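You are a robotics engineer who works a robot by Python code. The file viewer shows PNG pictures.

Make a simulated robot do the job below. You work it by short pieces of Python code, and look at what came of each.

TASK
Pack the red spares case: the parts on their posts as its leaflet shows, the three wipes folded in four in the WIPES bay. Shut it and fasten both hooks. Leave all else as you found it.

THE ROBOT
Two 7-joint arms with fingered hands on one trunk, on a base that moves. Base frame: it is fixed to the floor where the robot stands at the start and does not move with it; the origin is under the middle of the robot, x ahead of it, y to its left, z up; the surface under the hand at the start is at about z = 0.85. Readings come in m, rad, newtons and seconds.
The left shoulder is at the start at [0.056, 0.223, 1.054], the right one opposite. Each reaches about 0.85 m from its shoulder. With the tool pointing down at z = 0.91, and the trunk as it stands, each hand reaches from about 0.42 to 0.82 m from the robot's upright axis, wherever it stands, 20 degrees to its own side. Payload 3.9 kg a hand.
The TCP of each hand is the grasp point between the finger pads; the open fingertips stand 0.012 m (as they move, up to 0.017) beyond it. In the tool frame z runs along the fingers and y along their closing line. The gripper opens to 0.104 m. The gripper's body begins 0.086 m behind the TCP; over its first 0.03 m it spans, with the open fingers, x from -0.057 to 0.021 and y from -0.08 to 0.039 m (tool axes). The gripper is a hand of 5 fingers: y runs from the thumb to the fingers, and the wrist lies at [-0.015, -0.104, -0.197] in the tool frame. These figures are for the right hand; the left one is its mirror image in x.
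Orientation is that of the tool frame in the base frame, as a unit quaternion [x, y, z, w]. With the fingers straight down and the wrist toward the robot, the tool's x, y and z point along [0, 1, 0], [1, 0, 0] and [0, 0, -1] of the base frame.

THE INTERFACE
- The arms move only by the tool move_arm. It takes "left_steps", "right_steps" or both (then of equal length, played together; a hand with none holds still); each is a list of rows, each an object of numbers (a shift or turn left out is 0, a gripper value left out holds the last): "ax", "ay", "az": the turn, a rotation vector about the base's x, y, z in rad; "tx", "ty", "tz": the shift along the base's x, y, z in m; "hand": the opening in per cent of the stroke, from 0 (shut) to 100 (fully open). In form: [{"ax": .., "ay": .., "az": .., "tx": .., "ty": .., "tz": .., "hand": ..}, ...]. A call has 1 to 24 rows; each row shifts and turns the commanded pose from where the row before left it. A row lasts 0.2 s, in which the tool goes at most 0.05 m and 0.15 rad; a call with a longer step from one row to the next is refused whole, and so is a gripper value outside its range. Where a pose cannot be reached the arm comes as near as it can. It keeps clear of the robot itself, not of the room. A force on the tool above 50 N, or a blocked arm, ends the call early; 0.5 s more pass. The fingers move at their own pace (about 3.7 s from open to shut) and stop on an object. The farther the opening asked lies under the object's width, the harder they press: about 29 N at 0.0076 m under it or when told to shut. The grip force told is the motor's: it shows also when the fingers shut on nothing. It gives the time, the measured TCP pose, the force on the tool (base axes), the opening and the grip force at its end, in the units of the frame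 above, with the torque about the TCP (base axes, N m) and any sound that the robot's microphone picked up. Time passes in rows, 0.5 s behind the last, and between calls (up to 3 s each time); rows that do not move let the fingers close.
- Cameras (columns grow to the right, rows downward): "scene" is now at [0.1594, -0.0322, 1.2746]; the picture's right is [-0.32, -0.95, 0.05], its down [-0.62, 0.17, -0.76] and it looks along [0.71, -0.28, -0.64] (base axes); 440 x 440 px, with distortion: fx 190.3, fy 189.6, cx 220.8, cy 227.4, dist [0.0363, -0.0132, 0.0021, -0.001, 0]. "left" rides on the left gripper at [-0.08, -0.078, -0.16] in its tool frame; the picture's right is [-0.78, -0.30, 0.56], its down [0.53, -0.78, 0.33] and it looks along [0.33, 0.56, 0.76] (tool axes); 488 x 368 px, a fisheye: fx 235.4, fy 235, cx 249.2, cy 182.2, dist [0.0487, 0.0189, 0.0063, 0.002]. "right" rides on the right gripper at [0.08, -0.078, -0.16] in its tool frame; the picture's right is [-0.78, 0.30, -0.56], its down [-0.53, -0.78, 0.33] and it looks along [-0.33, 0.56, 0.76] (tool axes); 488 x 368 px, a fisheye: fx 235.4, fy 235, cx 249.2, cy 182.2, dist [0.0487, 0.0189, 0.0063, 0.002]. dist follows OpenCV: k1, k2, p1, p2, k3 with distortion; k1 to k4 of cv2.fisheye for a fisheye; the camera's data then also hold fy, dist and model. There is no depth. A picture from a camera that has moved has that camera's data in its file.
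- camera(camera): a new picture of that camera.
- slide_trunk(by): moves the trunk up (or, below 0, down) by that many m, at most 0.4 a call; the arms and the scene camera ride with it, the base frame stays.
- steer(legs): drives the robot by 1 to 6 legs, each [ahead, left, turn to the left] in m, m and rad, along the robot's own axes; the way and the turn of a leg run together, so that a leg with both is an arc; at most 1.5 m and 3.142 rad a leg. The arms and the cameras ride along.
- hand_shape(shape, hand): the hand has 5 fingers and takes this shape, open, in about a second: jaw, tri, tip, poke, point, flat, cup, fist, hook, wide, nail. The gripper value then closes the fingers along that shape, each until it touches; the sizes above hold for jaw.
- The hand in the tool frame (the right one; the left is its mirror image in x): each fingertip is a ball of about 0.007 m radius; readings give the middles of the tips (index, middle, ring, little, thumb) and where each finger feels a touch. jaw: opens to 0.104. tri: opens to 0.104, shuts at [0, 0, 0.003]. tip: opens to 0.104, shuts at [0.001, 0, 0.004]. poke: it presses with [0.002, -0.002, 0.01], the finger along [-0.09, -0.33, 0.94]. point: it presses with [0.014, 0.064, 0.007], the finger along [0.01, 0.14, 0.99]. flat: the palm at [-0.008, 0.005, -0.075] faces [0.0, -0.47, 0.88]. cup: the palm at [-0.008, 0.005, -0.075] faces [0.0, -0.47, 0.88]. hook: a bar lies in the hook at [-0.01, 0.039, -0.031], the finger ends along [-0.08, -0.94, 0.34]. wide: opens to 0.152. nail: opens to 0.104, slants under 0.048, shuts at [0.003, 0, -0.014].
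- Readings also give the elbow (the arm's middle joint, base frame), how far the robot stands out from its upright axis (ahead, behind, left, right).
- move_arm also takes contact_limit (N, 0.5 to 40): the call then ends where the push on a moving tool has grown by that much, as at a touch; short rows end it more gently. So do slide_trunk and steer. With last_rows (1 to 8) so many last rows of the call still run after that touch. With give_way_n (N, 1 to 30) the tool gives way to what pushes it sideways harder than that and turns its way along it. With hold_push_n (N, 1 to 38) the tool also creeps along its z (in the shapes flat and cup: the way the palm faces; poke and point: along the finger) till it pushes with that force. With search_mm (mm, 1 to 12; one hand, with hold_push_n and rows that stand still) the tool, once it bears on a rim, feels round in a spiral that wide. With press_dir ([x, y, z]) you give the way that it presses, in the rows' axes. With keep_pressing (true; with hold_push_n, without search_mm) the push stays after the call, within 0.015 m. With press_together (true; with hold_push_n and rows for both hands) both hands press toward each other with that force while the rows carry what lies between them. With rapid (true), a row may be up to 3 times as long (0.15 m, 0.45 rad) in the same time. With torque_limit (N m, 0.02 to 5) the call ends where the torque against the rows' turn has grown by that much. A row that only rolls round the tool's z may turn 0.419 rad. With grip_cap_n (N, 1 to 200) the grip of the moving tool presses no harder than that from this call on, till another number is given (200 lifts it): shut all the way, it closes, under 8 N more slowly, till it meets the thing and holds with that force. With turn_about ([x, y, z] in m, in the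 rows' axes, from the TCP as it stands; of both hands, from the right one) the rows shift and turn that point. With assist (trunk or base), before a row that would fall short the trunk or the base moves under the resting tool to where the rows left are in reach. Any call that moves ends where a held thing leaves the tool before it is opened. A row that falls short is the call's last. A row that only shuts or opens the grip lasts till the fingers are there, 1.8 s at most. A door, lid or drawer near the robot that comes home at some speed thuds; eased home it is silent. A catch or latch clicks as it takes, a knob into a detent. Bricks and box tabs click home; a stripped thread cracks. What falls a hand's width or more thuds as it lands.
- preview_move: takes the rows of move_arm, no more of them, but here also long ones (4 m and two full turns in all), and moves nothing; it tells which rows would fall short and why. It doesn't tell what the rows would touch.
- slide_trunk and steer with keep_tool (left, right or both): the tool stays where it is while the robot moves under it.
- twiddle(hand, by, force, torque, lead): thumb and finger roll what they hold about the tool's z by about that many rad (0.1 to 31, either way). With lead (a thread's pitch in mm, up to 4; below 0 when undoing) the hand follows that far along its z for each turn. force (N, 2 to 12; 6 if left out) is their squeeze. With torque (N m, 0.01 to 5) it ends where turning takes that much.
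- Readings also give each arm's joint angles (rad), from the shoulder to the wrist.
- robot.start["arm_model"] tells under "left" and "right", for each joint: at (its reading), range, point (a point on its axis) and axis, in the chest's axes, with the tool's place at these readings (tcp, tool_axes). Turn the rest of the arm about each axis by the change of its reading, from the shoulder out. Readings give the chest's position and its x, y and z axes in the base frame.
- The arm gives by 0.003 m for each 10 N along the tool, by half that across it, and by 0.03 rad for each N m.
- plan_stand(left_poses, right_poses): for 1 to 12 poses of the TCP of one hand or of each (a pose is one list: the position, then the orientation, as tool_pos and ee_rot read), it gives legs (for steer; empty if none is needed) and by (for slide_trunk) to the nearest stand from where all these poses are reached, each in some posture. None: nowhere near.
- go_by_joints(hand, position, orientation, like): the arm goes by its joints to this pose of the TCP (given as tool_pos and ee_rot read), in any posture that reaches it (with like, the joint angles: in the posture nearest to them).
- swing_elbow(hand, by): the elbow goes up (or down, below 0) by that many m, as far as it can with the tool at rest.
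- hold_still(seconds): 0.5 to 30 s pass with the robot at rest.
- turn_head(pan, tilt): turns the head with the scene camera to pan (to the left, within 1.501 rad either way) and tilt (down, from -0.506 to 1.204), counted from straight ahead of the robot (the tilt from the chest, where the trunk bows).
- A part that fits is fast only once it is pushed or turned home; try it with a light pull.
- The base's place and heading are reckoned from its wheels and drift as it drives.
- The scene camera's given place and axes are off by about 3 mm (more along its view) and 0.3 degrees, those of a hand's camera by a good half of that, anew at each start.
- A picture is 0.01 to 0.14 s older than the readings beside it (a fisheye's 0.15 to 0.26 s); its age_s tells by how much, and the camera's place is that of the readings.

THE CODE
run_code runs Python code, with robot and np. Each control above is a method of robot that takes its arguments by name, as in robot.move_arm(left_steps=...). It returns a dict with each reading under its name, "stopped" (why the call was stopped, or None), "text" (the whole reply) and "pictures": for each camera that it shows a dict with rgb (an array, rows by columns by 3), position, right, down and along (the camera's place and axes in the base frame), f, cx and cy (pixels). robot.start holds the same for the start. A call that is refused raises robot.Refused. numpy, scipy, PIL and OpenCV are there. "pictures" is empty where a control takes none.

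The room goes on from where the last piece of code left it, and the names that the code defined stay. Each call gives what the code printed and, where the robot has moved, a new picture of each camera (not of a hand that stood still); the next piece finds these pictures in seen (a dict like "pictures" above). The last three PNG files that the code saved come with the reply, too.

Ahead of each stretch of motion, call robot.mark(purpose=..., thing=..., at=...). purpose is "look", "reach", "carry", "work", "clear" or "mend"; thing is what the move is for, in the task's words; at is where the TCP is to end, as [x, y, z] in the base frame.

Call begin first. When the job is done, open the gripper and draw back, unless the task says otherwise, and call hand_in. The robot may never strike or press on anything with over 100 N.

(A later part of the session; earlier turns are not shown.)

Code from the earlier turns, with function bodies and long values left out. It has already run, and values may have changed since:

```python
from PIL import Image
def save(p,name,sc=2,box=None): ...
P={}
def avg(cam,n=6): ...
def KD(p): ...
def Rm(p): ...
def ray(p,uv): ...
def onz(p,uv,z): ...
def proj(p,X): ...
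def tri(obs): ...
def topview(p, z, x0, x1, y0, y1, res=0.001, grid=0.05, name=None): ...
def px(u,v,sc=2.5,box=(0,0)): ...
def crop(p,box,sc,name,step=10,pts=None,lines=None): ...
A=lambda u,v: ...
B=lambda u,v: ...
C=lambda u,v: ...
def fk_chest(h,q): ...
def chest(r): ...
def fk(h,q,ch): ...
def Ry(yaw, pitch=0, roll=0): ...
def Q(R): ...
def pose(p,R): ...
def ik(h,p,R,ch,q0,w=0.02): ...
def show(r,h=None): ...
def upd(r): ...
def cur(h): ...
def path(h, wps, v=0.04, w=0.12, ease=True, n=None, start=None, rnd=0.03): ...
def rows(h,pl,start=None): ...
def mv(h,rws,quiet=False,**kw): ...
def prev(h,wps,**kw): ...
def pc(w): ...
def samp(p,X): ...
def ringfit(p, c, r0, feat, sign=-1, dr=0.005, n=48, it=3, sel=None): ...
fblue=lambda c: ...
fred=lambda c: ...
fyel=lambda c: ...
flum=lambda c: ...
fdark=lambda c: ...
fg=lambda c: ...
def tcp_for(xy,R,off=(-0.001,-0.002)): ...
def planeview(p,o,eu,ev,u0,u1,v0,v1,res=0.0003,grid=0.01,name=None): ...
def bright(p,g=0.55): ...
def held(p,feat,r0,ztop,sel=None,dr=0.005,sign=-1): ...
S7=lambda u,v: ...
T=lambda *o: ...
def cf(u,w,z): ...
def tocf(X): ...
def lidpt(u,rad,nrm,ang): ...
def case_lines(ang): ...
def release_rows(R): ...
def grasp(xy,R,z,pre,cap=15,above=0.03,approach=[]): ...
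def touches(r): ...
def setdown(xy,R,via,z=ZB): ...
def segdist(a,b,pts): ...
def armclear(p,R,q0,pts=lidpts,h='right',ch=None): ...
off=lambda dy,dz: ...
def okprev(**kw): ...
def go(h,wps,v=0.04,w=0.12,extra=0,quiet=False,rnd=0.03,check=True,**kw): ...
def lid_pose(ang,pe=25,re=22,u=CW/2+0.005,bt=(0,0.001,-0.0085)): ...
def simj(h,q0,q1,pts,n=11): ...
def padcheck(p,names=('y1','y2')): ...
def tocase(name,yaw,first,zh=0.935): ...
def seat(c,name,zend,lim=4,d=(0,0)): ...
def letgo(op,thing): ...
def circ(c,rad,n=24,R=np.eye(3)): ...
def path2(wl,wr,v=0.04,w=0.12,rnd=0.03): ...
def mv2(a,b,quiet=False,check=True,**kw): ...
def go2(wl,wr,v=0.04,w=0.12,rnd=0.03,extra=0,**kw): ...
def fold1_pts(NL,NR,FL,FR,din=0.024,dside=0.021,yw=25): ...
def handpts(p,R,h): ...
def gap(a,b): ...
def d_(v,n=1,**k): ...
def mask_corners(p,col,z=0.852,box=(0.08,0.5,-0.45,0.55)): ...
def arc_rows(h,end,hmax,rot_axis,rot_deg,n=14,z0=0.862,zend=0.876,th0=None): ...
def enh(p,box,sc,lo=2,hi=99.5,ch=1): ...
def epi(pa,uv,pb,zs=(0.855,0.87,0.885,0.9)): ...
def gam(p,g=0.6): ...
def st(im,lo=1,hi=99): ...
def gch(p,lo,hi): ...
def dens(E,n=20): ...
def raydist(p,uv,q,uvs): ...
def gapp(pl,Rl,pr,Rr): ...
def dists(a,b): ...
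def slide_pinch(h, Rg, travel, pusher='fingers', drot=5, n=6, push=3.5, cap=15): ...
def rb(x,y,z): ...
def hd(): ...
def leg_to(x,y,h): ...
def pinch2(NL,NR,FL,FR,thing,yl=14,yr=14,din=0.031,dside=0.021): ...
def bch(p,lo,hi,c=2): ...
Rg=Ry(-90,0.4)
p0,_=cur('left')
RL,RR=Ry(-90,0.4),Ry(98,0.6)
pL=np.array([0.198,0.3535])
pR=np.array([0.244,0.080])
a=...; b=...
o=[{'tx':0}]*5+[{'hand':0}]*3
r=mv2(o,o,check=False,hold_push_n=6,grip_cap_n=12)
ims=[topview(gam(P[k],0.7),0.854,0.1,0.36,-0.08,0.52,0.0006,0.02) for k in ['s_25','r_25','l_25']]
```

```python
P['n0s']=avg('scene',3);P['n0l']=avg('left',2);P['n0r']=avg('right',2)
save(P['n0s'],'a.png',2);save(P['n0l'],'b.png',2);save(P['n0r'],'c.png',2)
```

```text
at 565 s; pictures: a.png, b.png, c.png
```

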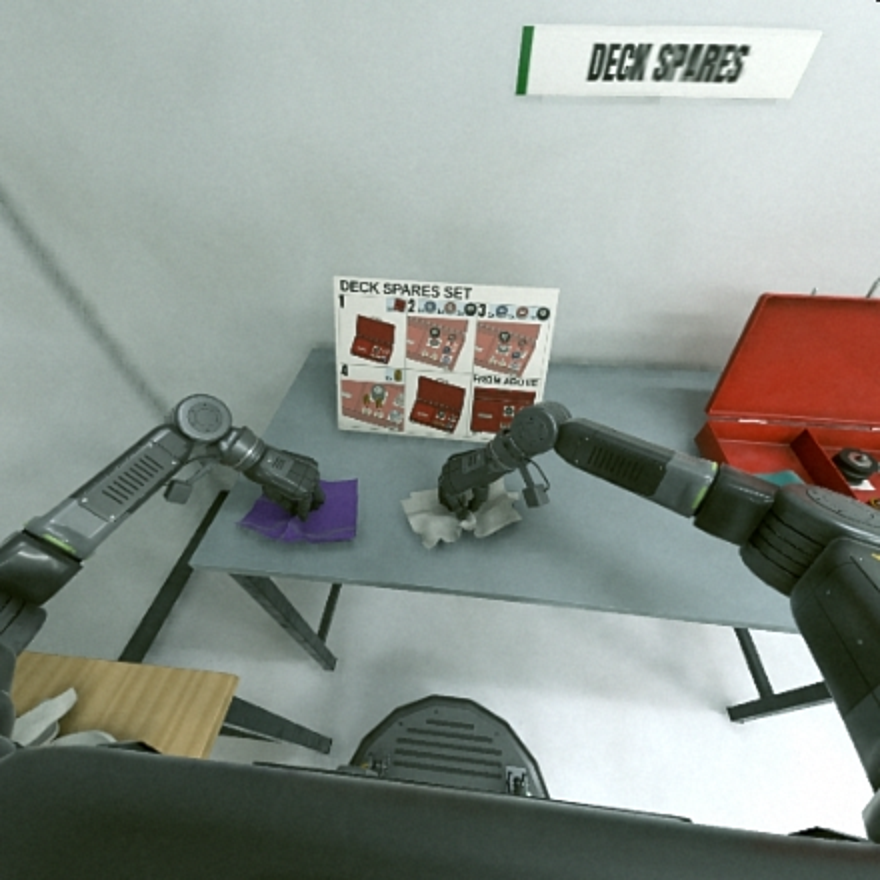

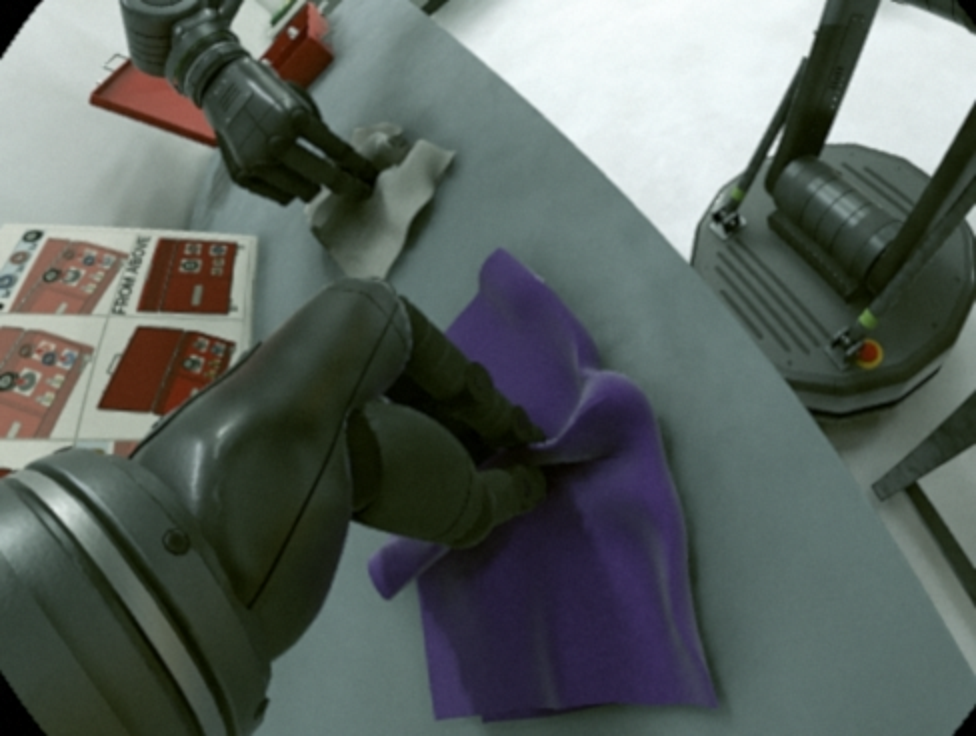

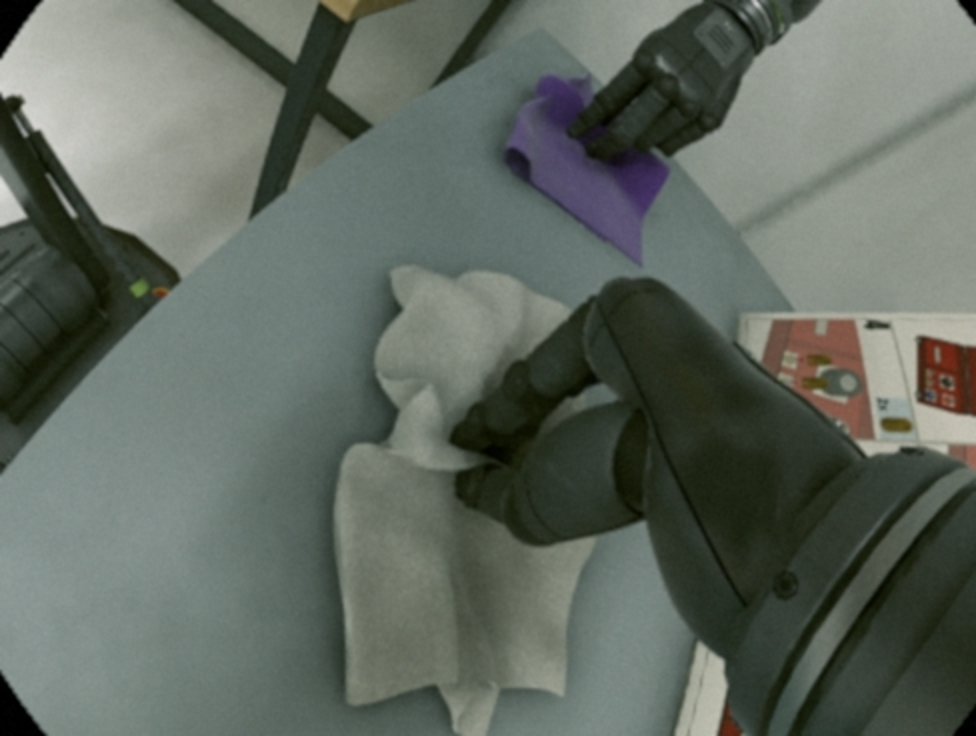

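```python
pl,Rl=cur('left');pr,Rr=cur('right')
robot.mark(purpose='work',thing='white and purple wipes (second fold: lift at the middle)',at=[float(pr[0]),float(pr[1]),0.935])
a,b=path2([(pl+[0,0,0.07],None)],[(pr+[0,0,0.07],None)],v=0.014)
print(len(a),gap(a,b))
r=mv2(a,b)
P['n1s']=avg('scene',3);P['n1l']=avg('left',2);P['n1r']=avg('right',2)
save(P['n1s'],'a.png',4,(90,190,290,310));save(P['n1l'],'b.png',2);save(P['n1r'],'c.png',2)
```

```text
7 [0.177 0.177 0.177 0.177 0.177 0.177 0.177]
{'time': 567.3, 'stopped': None, 'left_tool_pos': [0.1981, 0.3538, 0.9307], 'left_ee_rot': [1.0, 0.0, 0.001, 0.006], 'left_force': [0.0, 0.3, -0.2], 'left_grip_width': 0.0, 'left_gripper_force': 11.4, 'left_joint angles': [0.627, 0.942, -0.536, 1.641, 1.693, -1.534, -1.199], 'left_elbow': [-0.077, 0.537, 1.079], 'right_tool_pos': [0.244, 0.0799, 0.9312], 'right_ee_rot': [-0.072, 0.997, 0.003, 0.0], 'right_force': [0.0, -0.7, -0.1], 'right_grip_width': 0.0, 'right_gripper_force': 11.9, 'right_joint angles': [1.208, 0.45, -1.36, 1.538, 1.648, -1.079, -0.717], 'right_elbow': [0.118, -0.284, 1.126]}
  >> left joints allow a turn about the tool's z of: [2.269, -2.443]
  >> right joints allow a turn about the tool's z of: [3.316, -2.443]
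  >> stops so far: 1, the hardest at 61 N
at 568 s; pictures: scene, right, left, a.png, b.png, c.png
```

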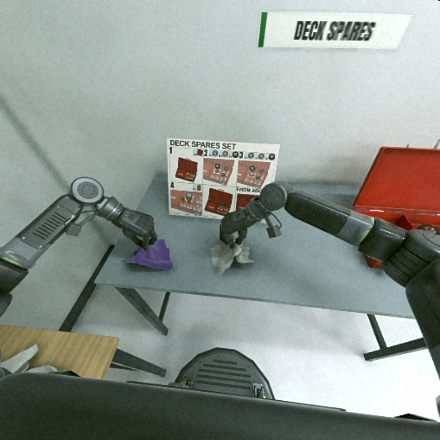

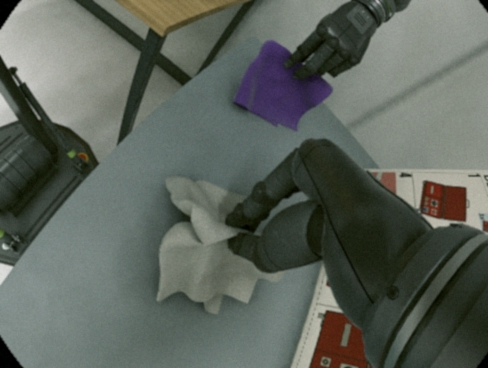

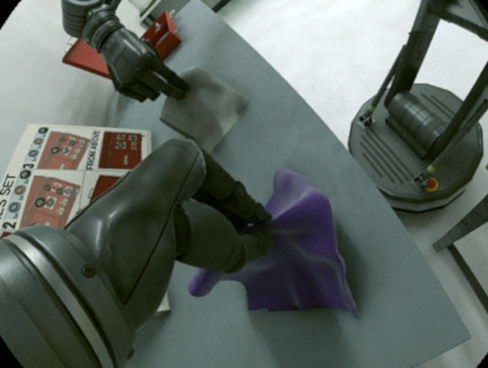

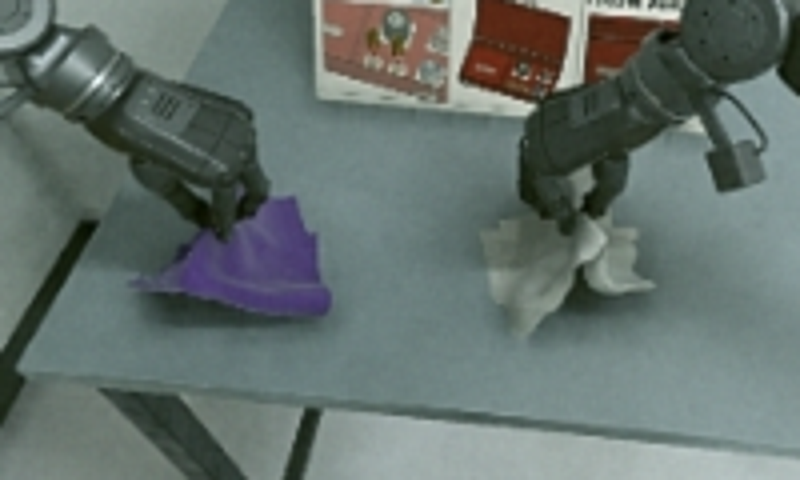

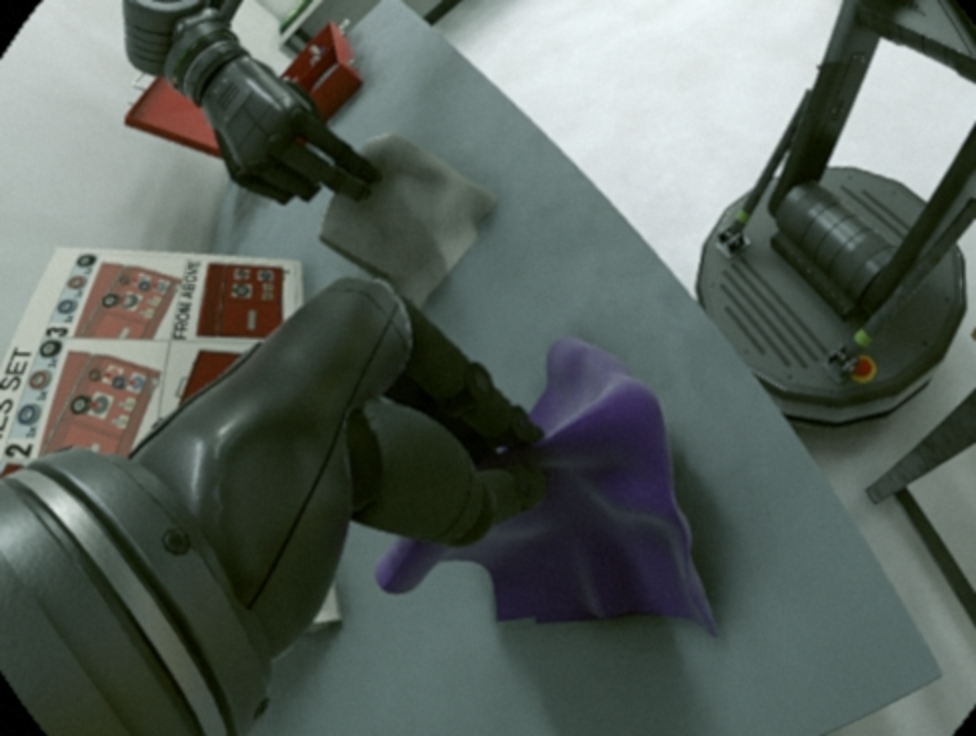

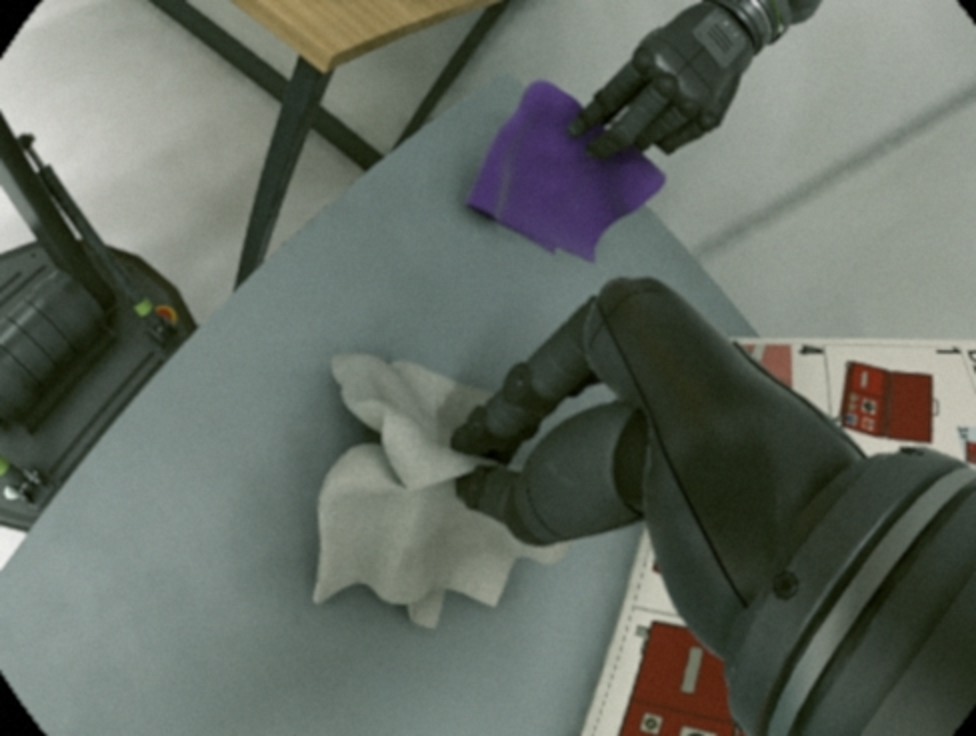

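```python
pl,Rl=cur('left');pr,Rr=cur('right')
robot.mark(purpose='work',thing='white and purple wipes (second fold: lift at the middle)',at=[float(pr[0]),float(pr[1]),1.03])
a,b=path2([(pl+[0,0,0.10],None)],[(pr+[0,0,0.10],None)],v=0.022)
print(len(a),gap(a,b))
r=mv2(a,b)
P['n2s']=avg('scene',3);P['n2l']=avg('left',2);P['n2r']=avg('right',2)
save(P['n2s'],'a.png',4,(80,180,290,310));save(P['n2l'],'b.png',2);save(P['n2r'],'c.png',2)
```

```text
7 [0.179 0.179 0.179 0.179 0.179 0.179 0.179]
{'time': 569.6, 'stopped': None, 'left_tool_pos': [0.1986, 0.3534, 1.031], 'left_ee_rot': [1.0, 0.0, 0.001, 0.006], 'left_force': [-0.1, 0.3, -0.4], 'left_grip_width': 0.0, 'left_gripper_force': 12.0, 'left_joint angles': [0.817, 0.958, -0.49, 1.695, 1.789, -1.7, -1.026], 'left_elbow': [-0.054, 0.542, 1.109], 'right_tool_pos': [0.2443, 0.0804, 1.0317], 'right_ee_rot': [-0.072, 0.997, 0.003, 0.0], 'right_force': [-0.1, -0.8, -0.1], 'right_grip_width': 0.0, 'right_gripper_force': 12.5, 'right_joint angles': [1.375, 0.457, -1.292, 1.592, 1.747, -1.21, -0.606], 'right_elbow': [0.131, -0.286, 1.176]}
  >> left joints allow a turn about the tool's z of: [2.269, -3.491]
  >> right joints allow a turn about the tool's z of: [3.491, -2.269]
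  >> stops so far: 1, the hardest at 61 N
at 570 s; pictures: scene, right, left, a.png, b.png, c.png
```

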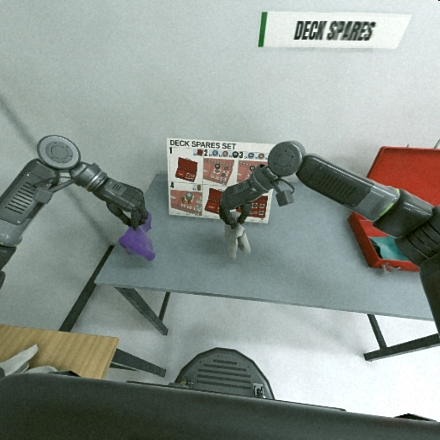

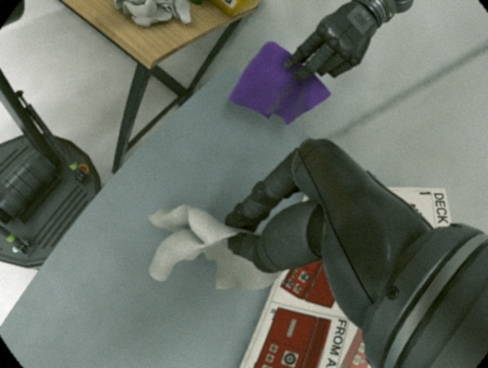

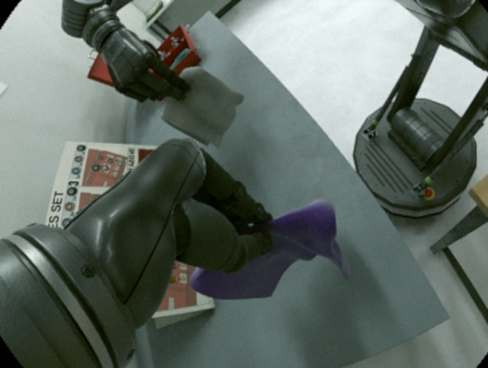

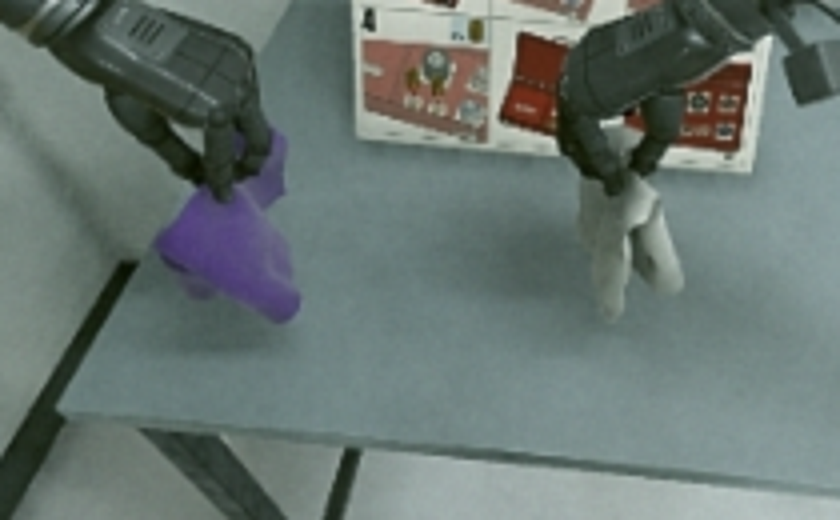

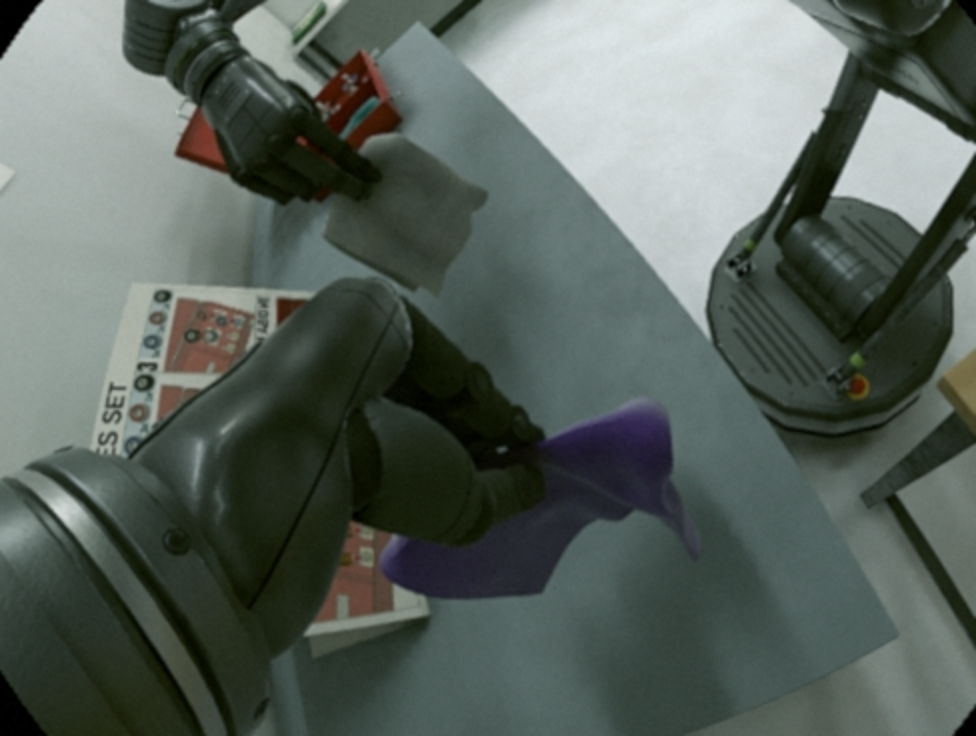

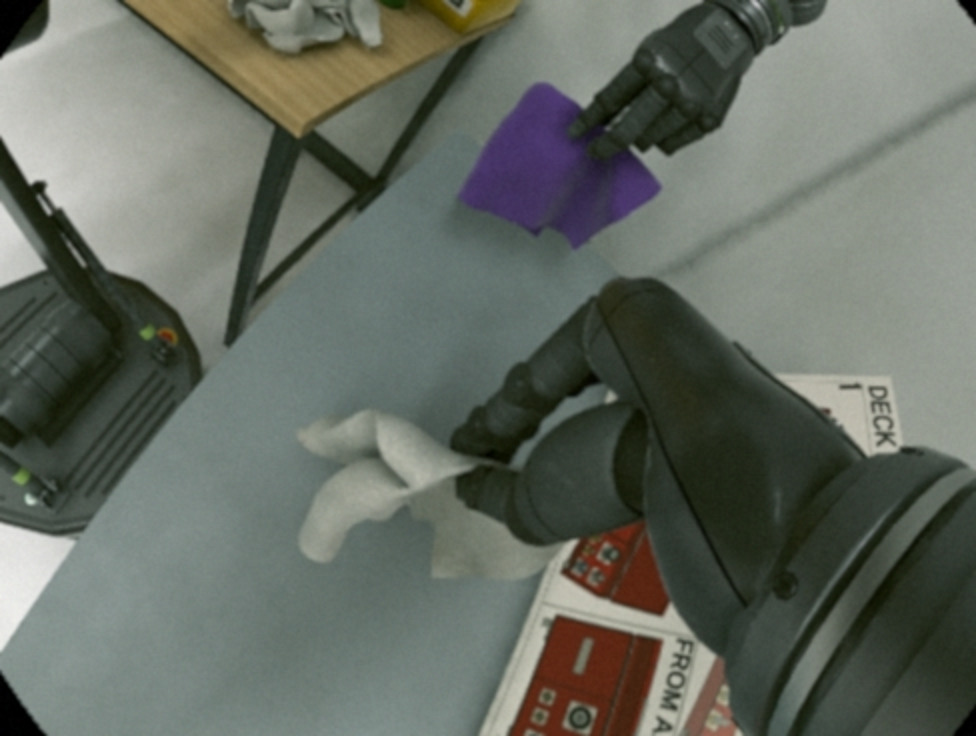

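```python
P['n2s']=avg('scene',8);P['n2l']=avg('left',5);P['n2r']=avg('right',5)
crop(gam(P['n2s'],0.7),(105,200,175,275),11,'a.png',10)
crop(gam(P['n2l'],0.7),(170,170,380,330),4.5,'b.png',10)
crop(gam(P['n2r'],0.7),(215,25,345,140),7,'c.png',10)
```

```text
at 570 s; pictures: a.png, b.png, c.png
```

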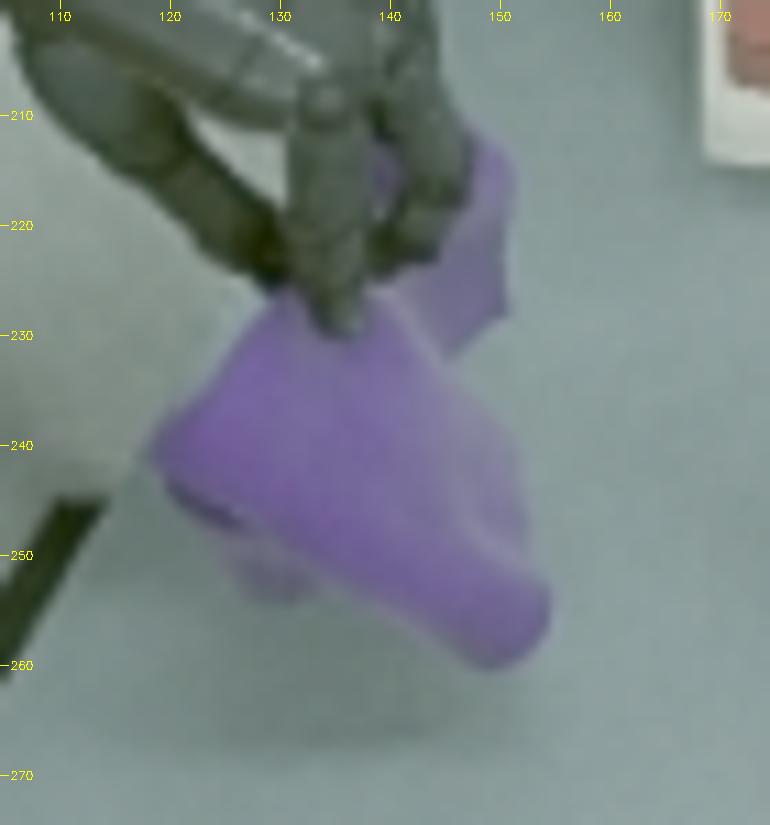

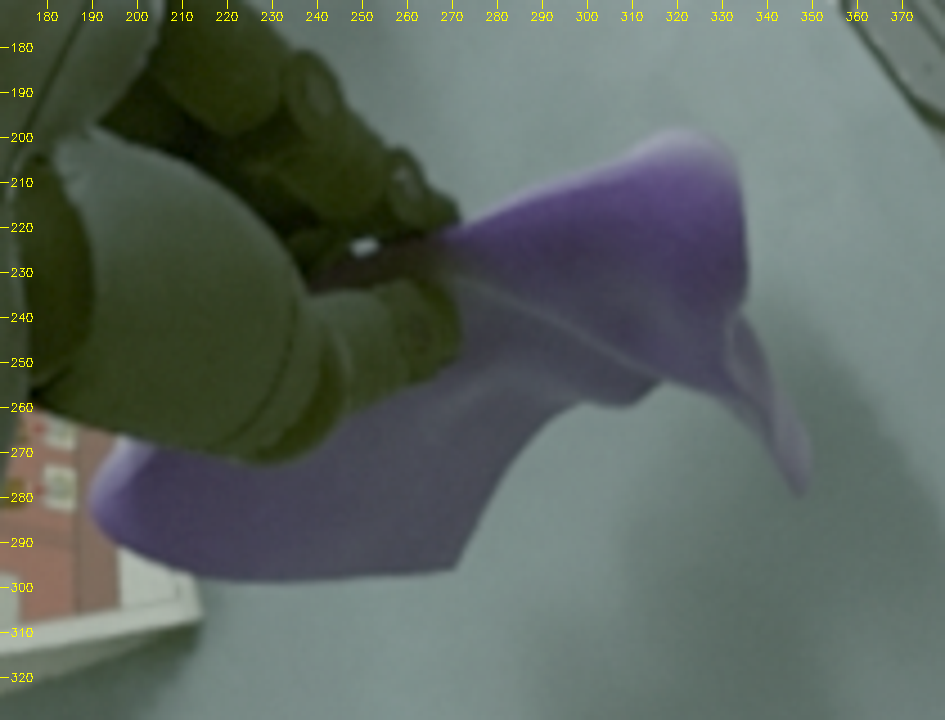

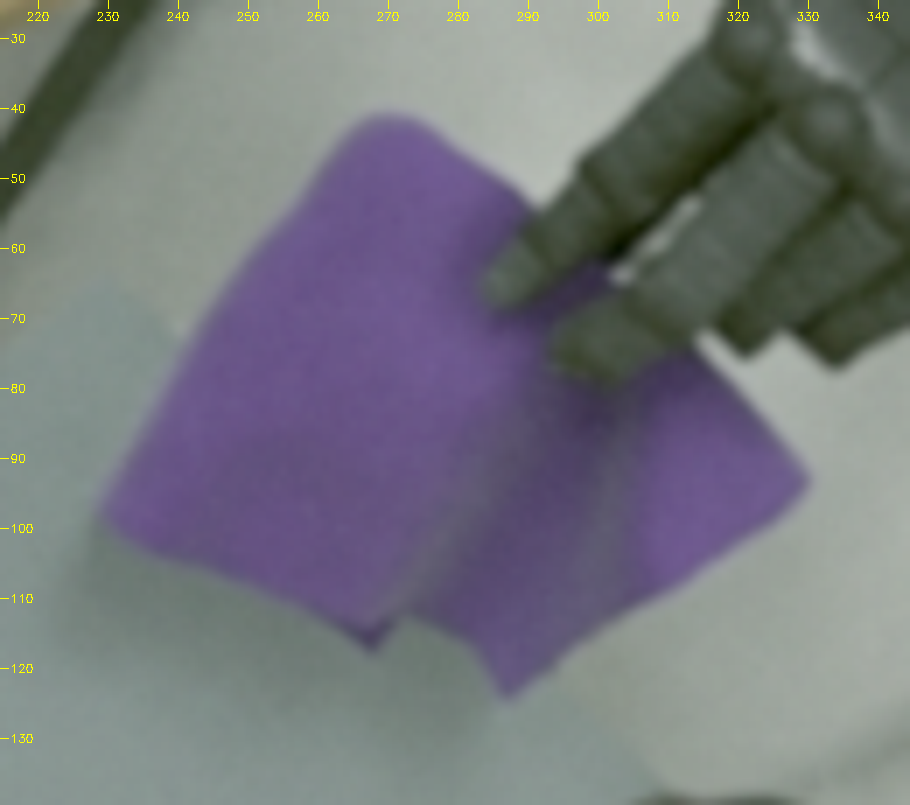

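```python
S,L,R_=P['n2s'],P['n2l'],P['n2r']
for n,o in dict(A=[(L,(324,205)),(R_,(270,43)),(S,(119,241))],B=[(R_,(229,98)),(S,(151,258))],C=[(L,(348,280)),(S,(130,254))],D=[(L,(191,283)),(R_,(330,93)),(S,(149,213))],E=[(R_,(287,124)),(S,(150,228))],F=[(L,(271,296)),(R_,(287,124))]).items():
    print(n,tri(o))
crop(gam(S,0.8),(210,200,270,270),12,'a.png',10)
crop(gam(L,0.6),(150,55,260,160),8,'b.png',10)
crop(gam(R_,0.8),(135,190,290,305),6,'c.png',10)
```

```text
A (array([0.1405, 0.3705, 1.0277]), [array([0.8, 3.4]), array([ 0.7, -2. ]), array([1.7, 0.4])])
B (array([0.1578, 0.3227, 0.9204]), [array([ 2.4, -0.4]), array([0.6, 1.2])])
C (array([0.1755, 0.4131, 0.8982]), [array([-2.9, -0.1]), array([-0.8,  0.8])])
D (array([0.2726, 0.364 , 1.0283]), [array([  5.9, -12.3]), array([-4.7,  5.7]), array([-5.4, -5.2])])
E (array([0.2706, 0.3708, 0.9304]), [array([ 0.7, -0. ]), array([0.1, 0.4])])
F (array([0.2728, 0.3952, 0.9106]), [array([-2.5,  1.1]), array([-1.6, -0.6])])
at 570 s; pictures: a.png, b.png, c.png
```

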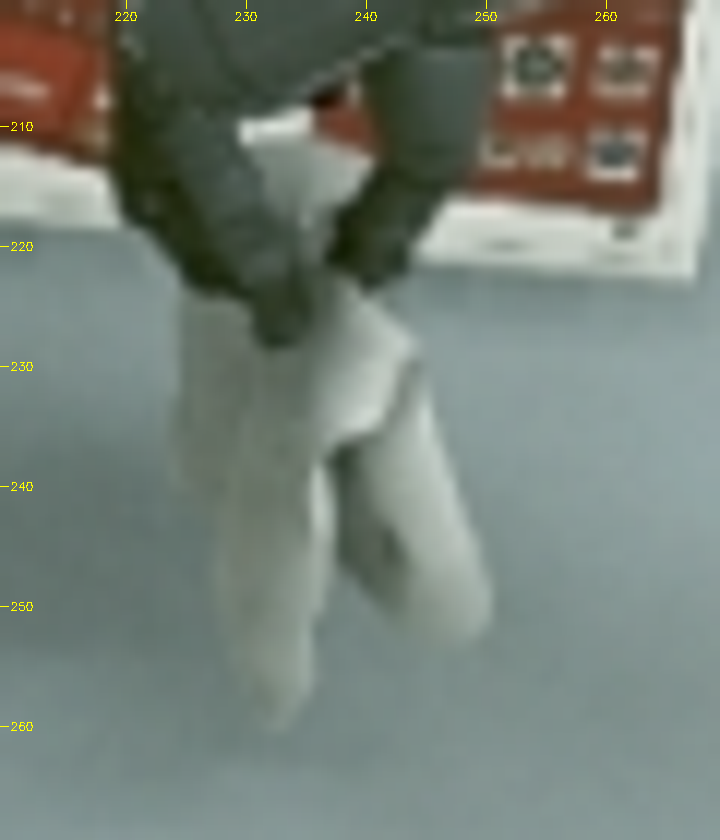

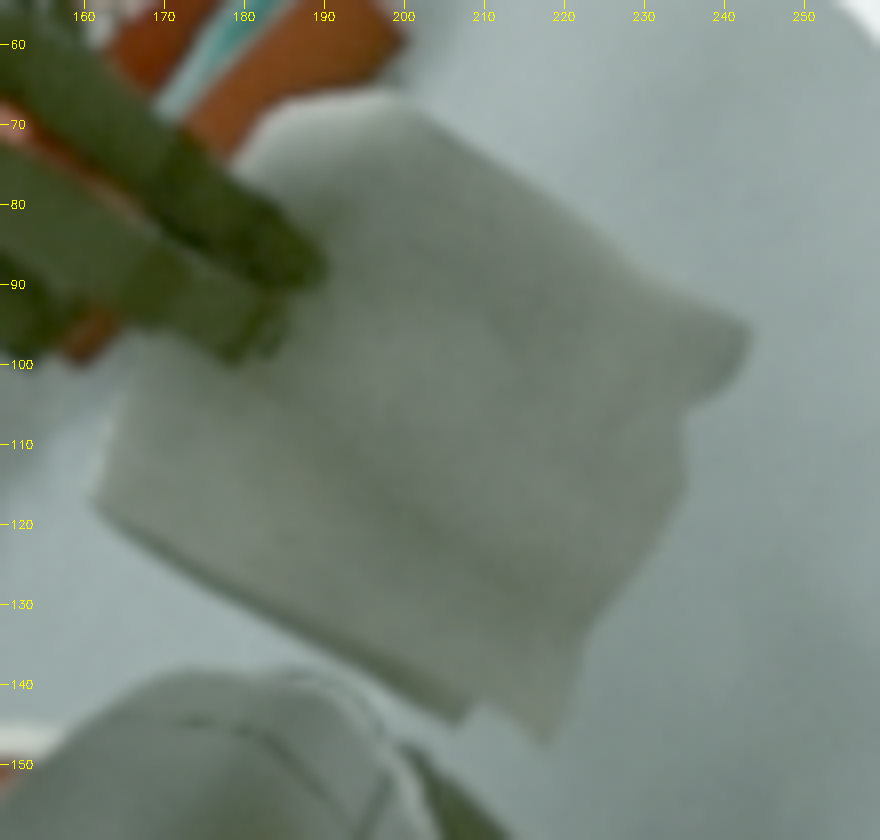

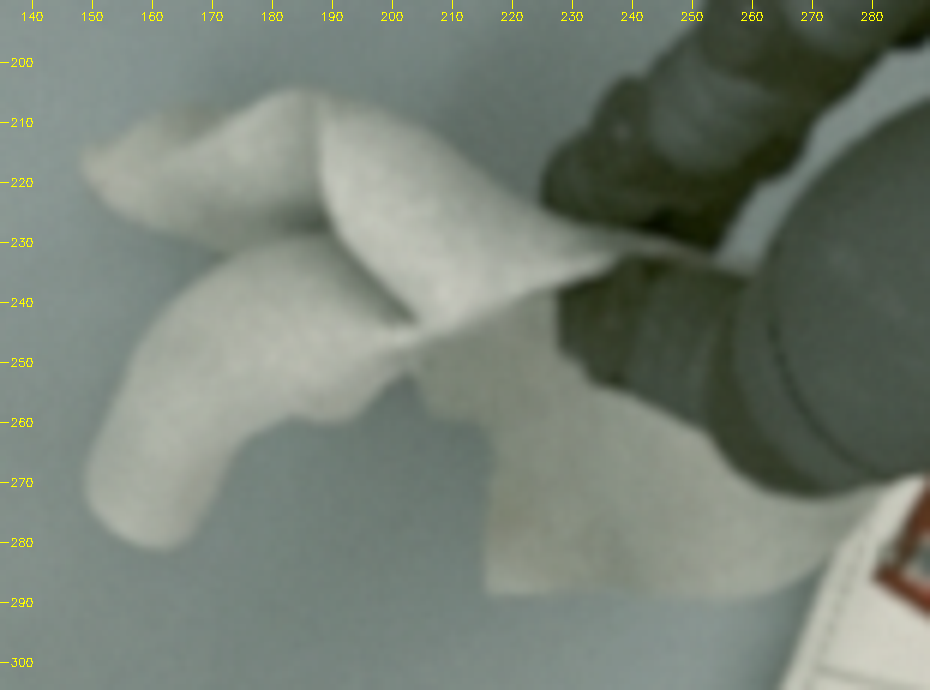

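```python
robot.mark(purpose='carry',thing='white and purple wipes to the WIPES bay',at=[0.34,-0.32,1.03])
leg=leg_to(-0.10,-0.36,0.074);print(leg)
r=upd(robot.steer(legs=[leg]));show(r);print(r['robot x, y, heading'])
r=upd(robot.turn_head(pan=-0.3,tilt=0.8))
P['n3s']=avg('scene',6);P['n3l']=avg('left',3);P['n3r']=avg('right',3)
crop(P['n3s'],(120,90,400,330),3.5,'a.png',20,lines=case_lines(103))
crop(P['n3l'],(0,0,488,368),2,'b.png',50,lines=case_lines(103))
crop(P['n3r'],(0,0,488,368),2,'c.png',50,lines=case_lines(103))
```

```text
[0.06943542632404968, -0.4176026643437566, 0.019999999999999997]
{'time': 573.8, 'stopped': None, 'left_tool_pos': [0.2888, -0.0523, 1.0306], 'left_ee_rot': [1.0, 0.004, 0.0, 0.004], 'left_force': [-0.3, 0.2, -0.3], 'left_grip_width': 0.0, 'left_gripper_force': 11.8, 'left_joint angles': [0.817, 0.958, -0.492, 1.696, 1.787, -1.7, -1.025], 'left_elbow': [0.035, 0.134, 1.11], 'right_tool_pos': [0.337, -0.3252, 1.0314], 'right_ee_rot': [-0.076, 0.997, 0.003, 0.0], 'right_force': [-0.1, -0.6, 0.1], 'right_grip_width': 0.0, 'right_gripper_force': 12.4, 'right_joint angles': [1.375, 0.457, -1.292, 1.592, 1.747, -1.21, -0.606], 'right_elbow': [0.226, -0.693, 1.176]}
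  >> stops so far: 1, the hardest at 61 N
[-0.1027, -0.3583, 0.059]
at 576 s; pictures: scene, right, left, a.png, b.png, c.png
```

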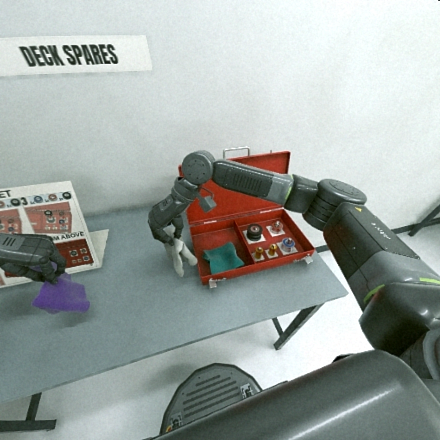

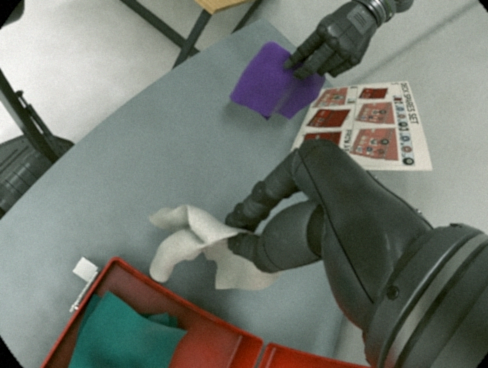

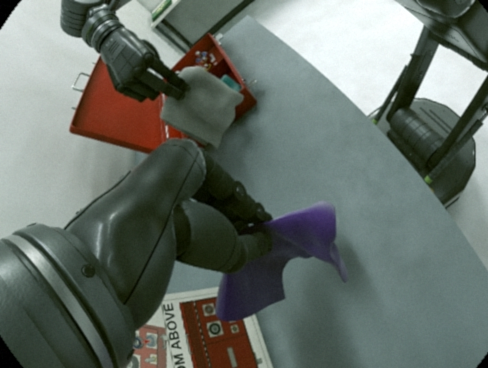

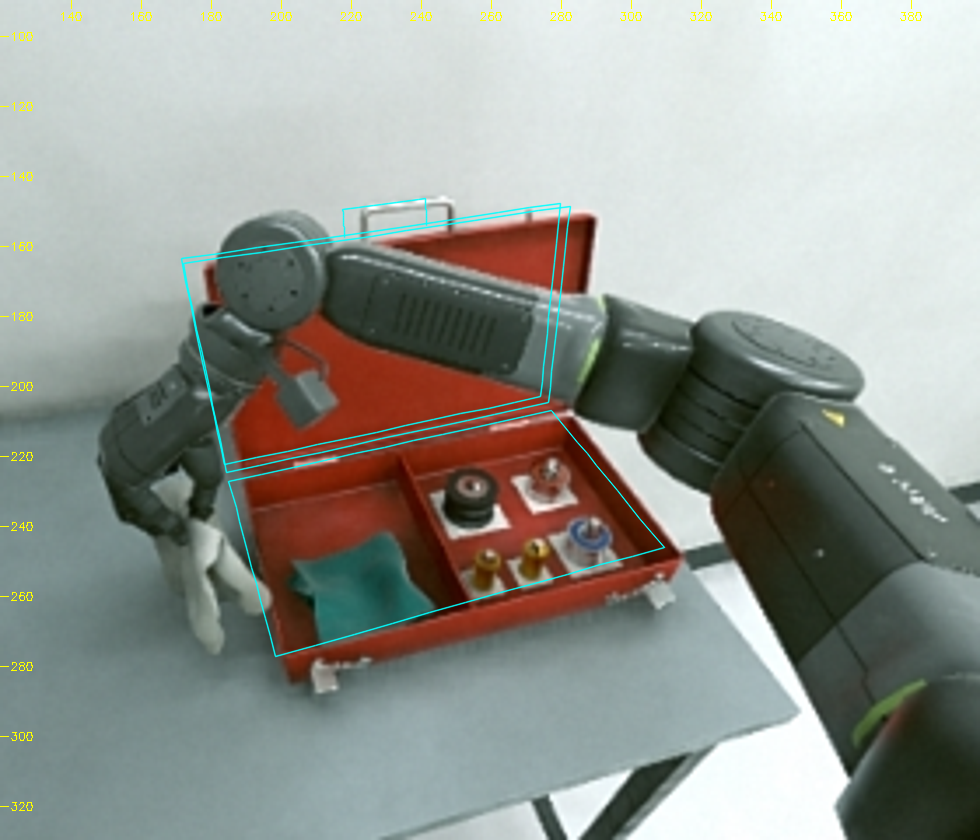

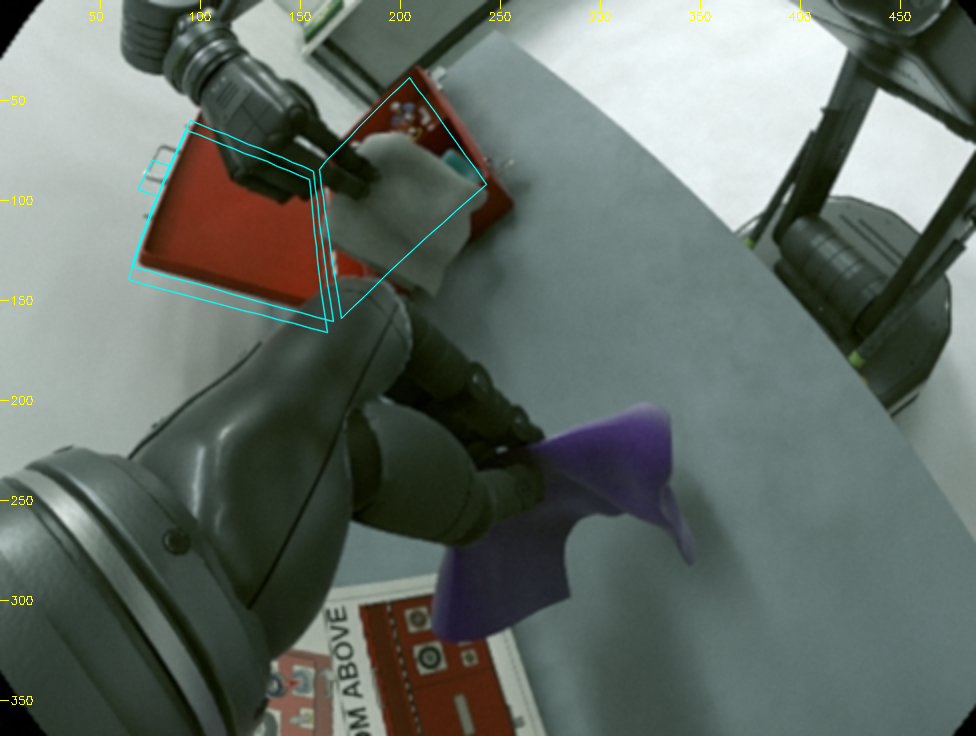

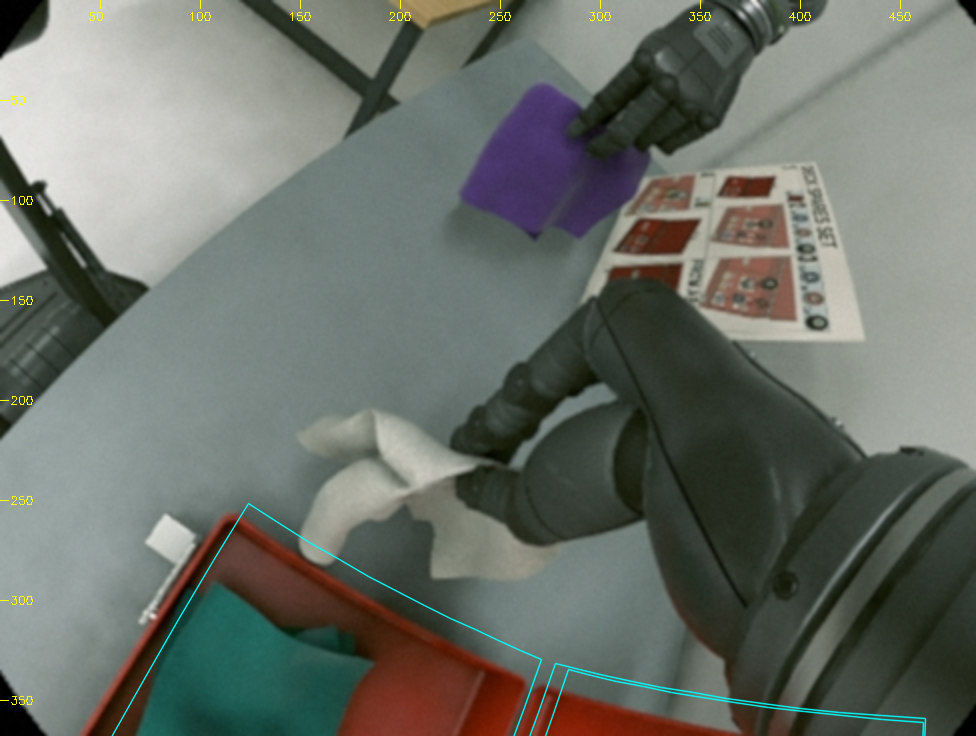

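```python
S=P['n3s']
crop(gam(S,0.8),(175,205,245,295),10,'a.png',10)
crop(gam(S,0.8),(255,195,325,275),11,'b.png',10)
crop(gam(P['n3r'],0.7),(40,235,300,368),4,'c.png',10)
```

```text
at 576 s; pictures: a.png, b.png, c.png
```

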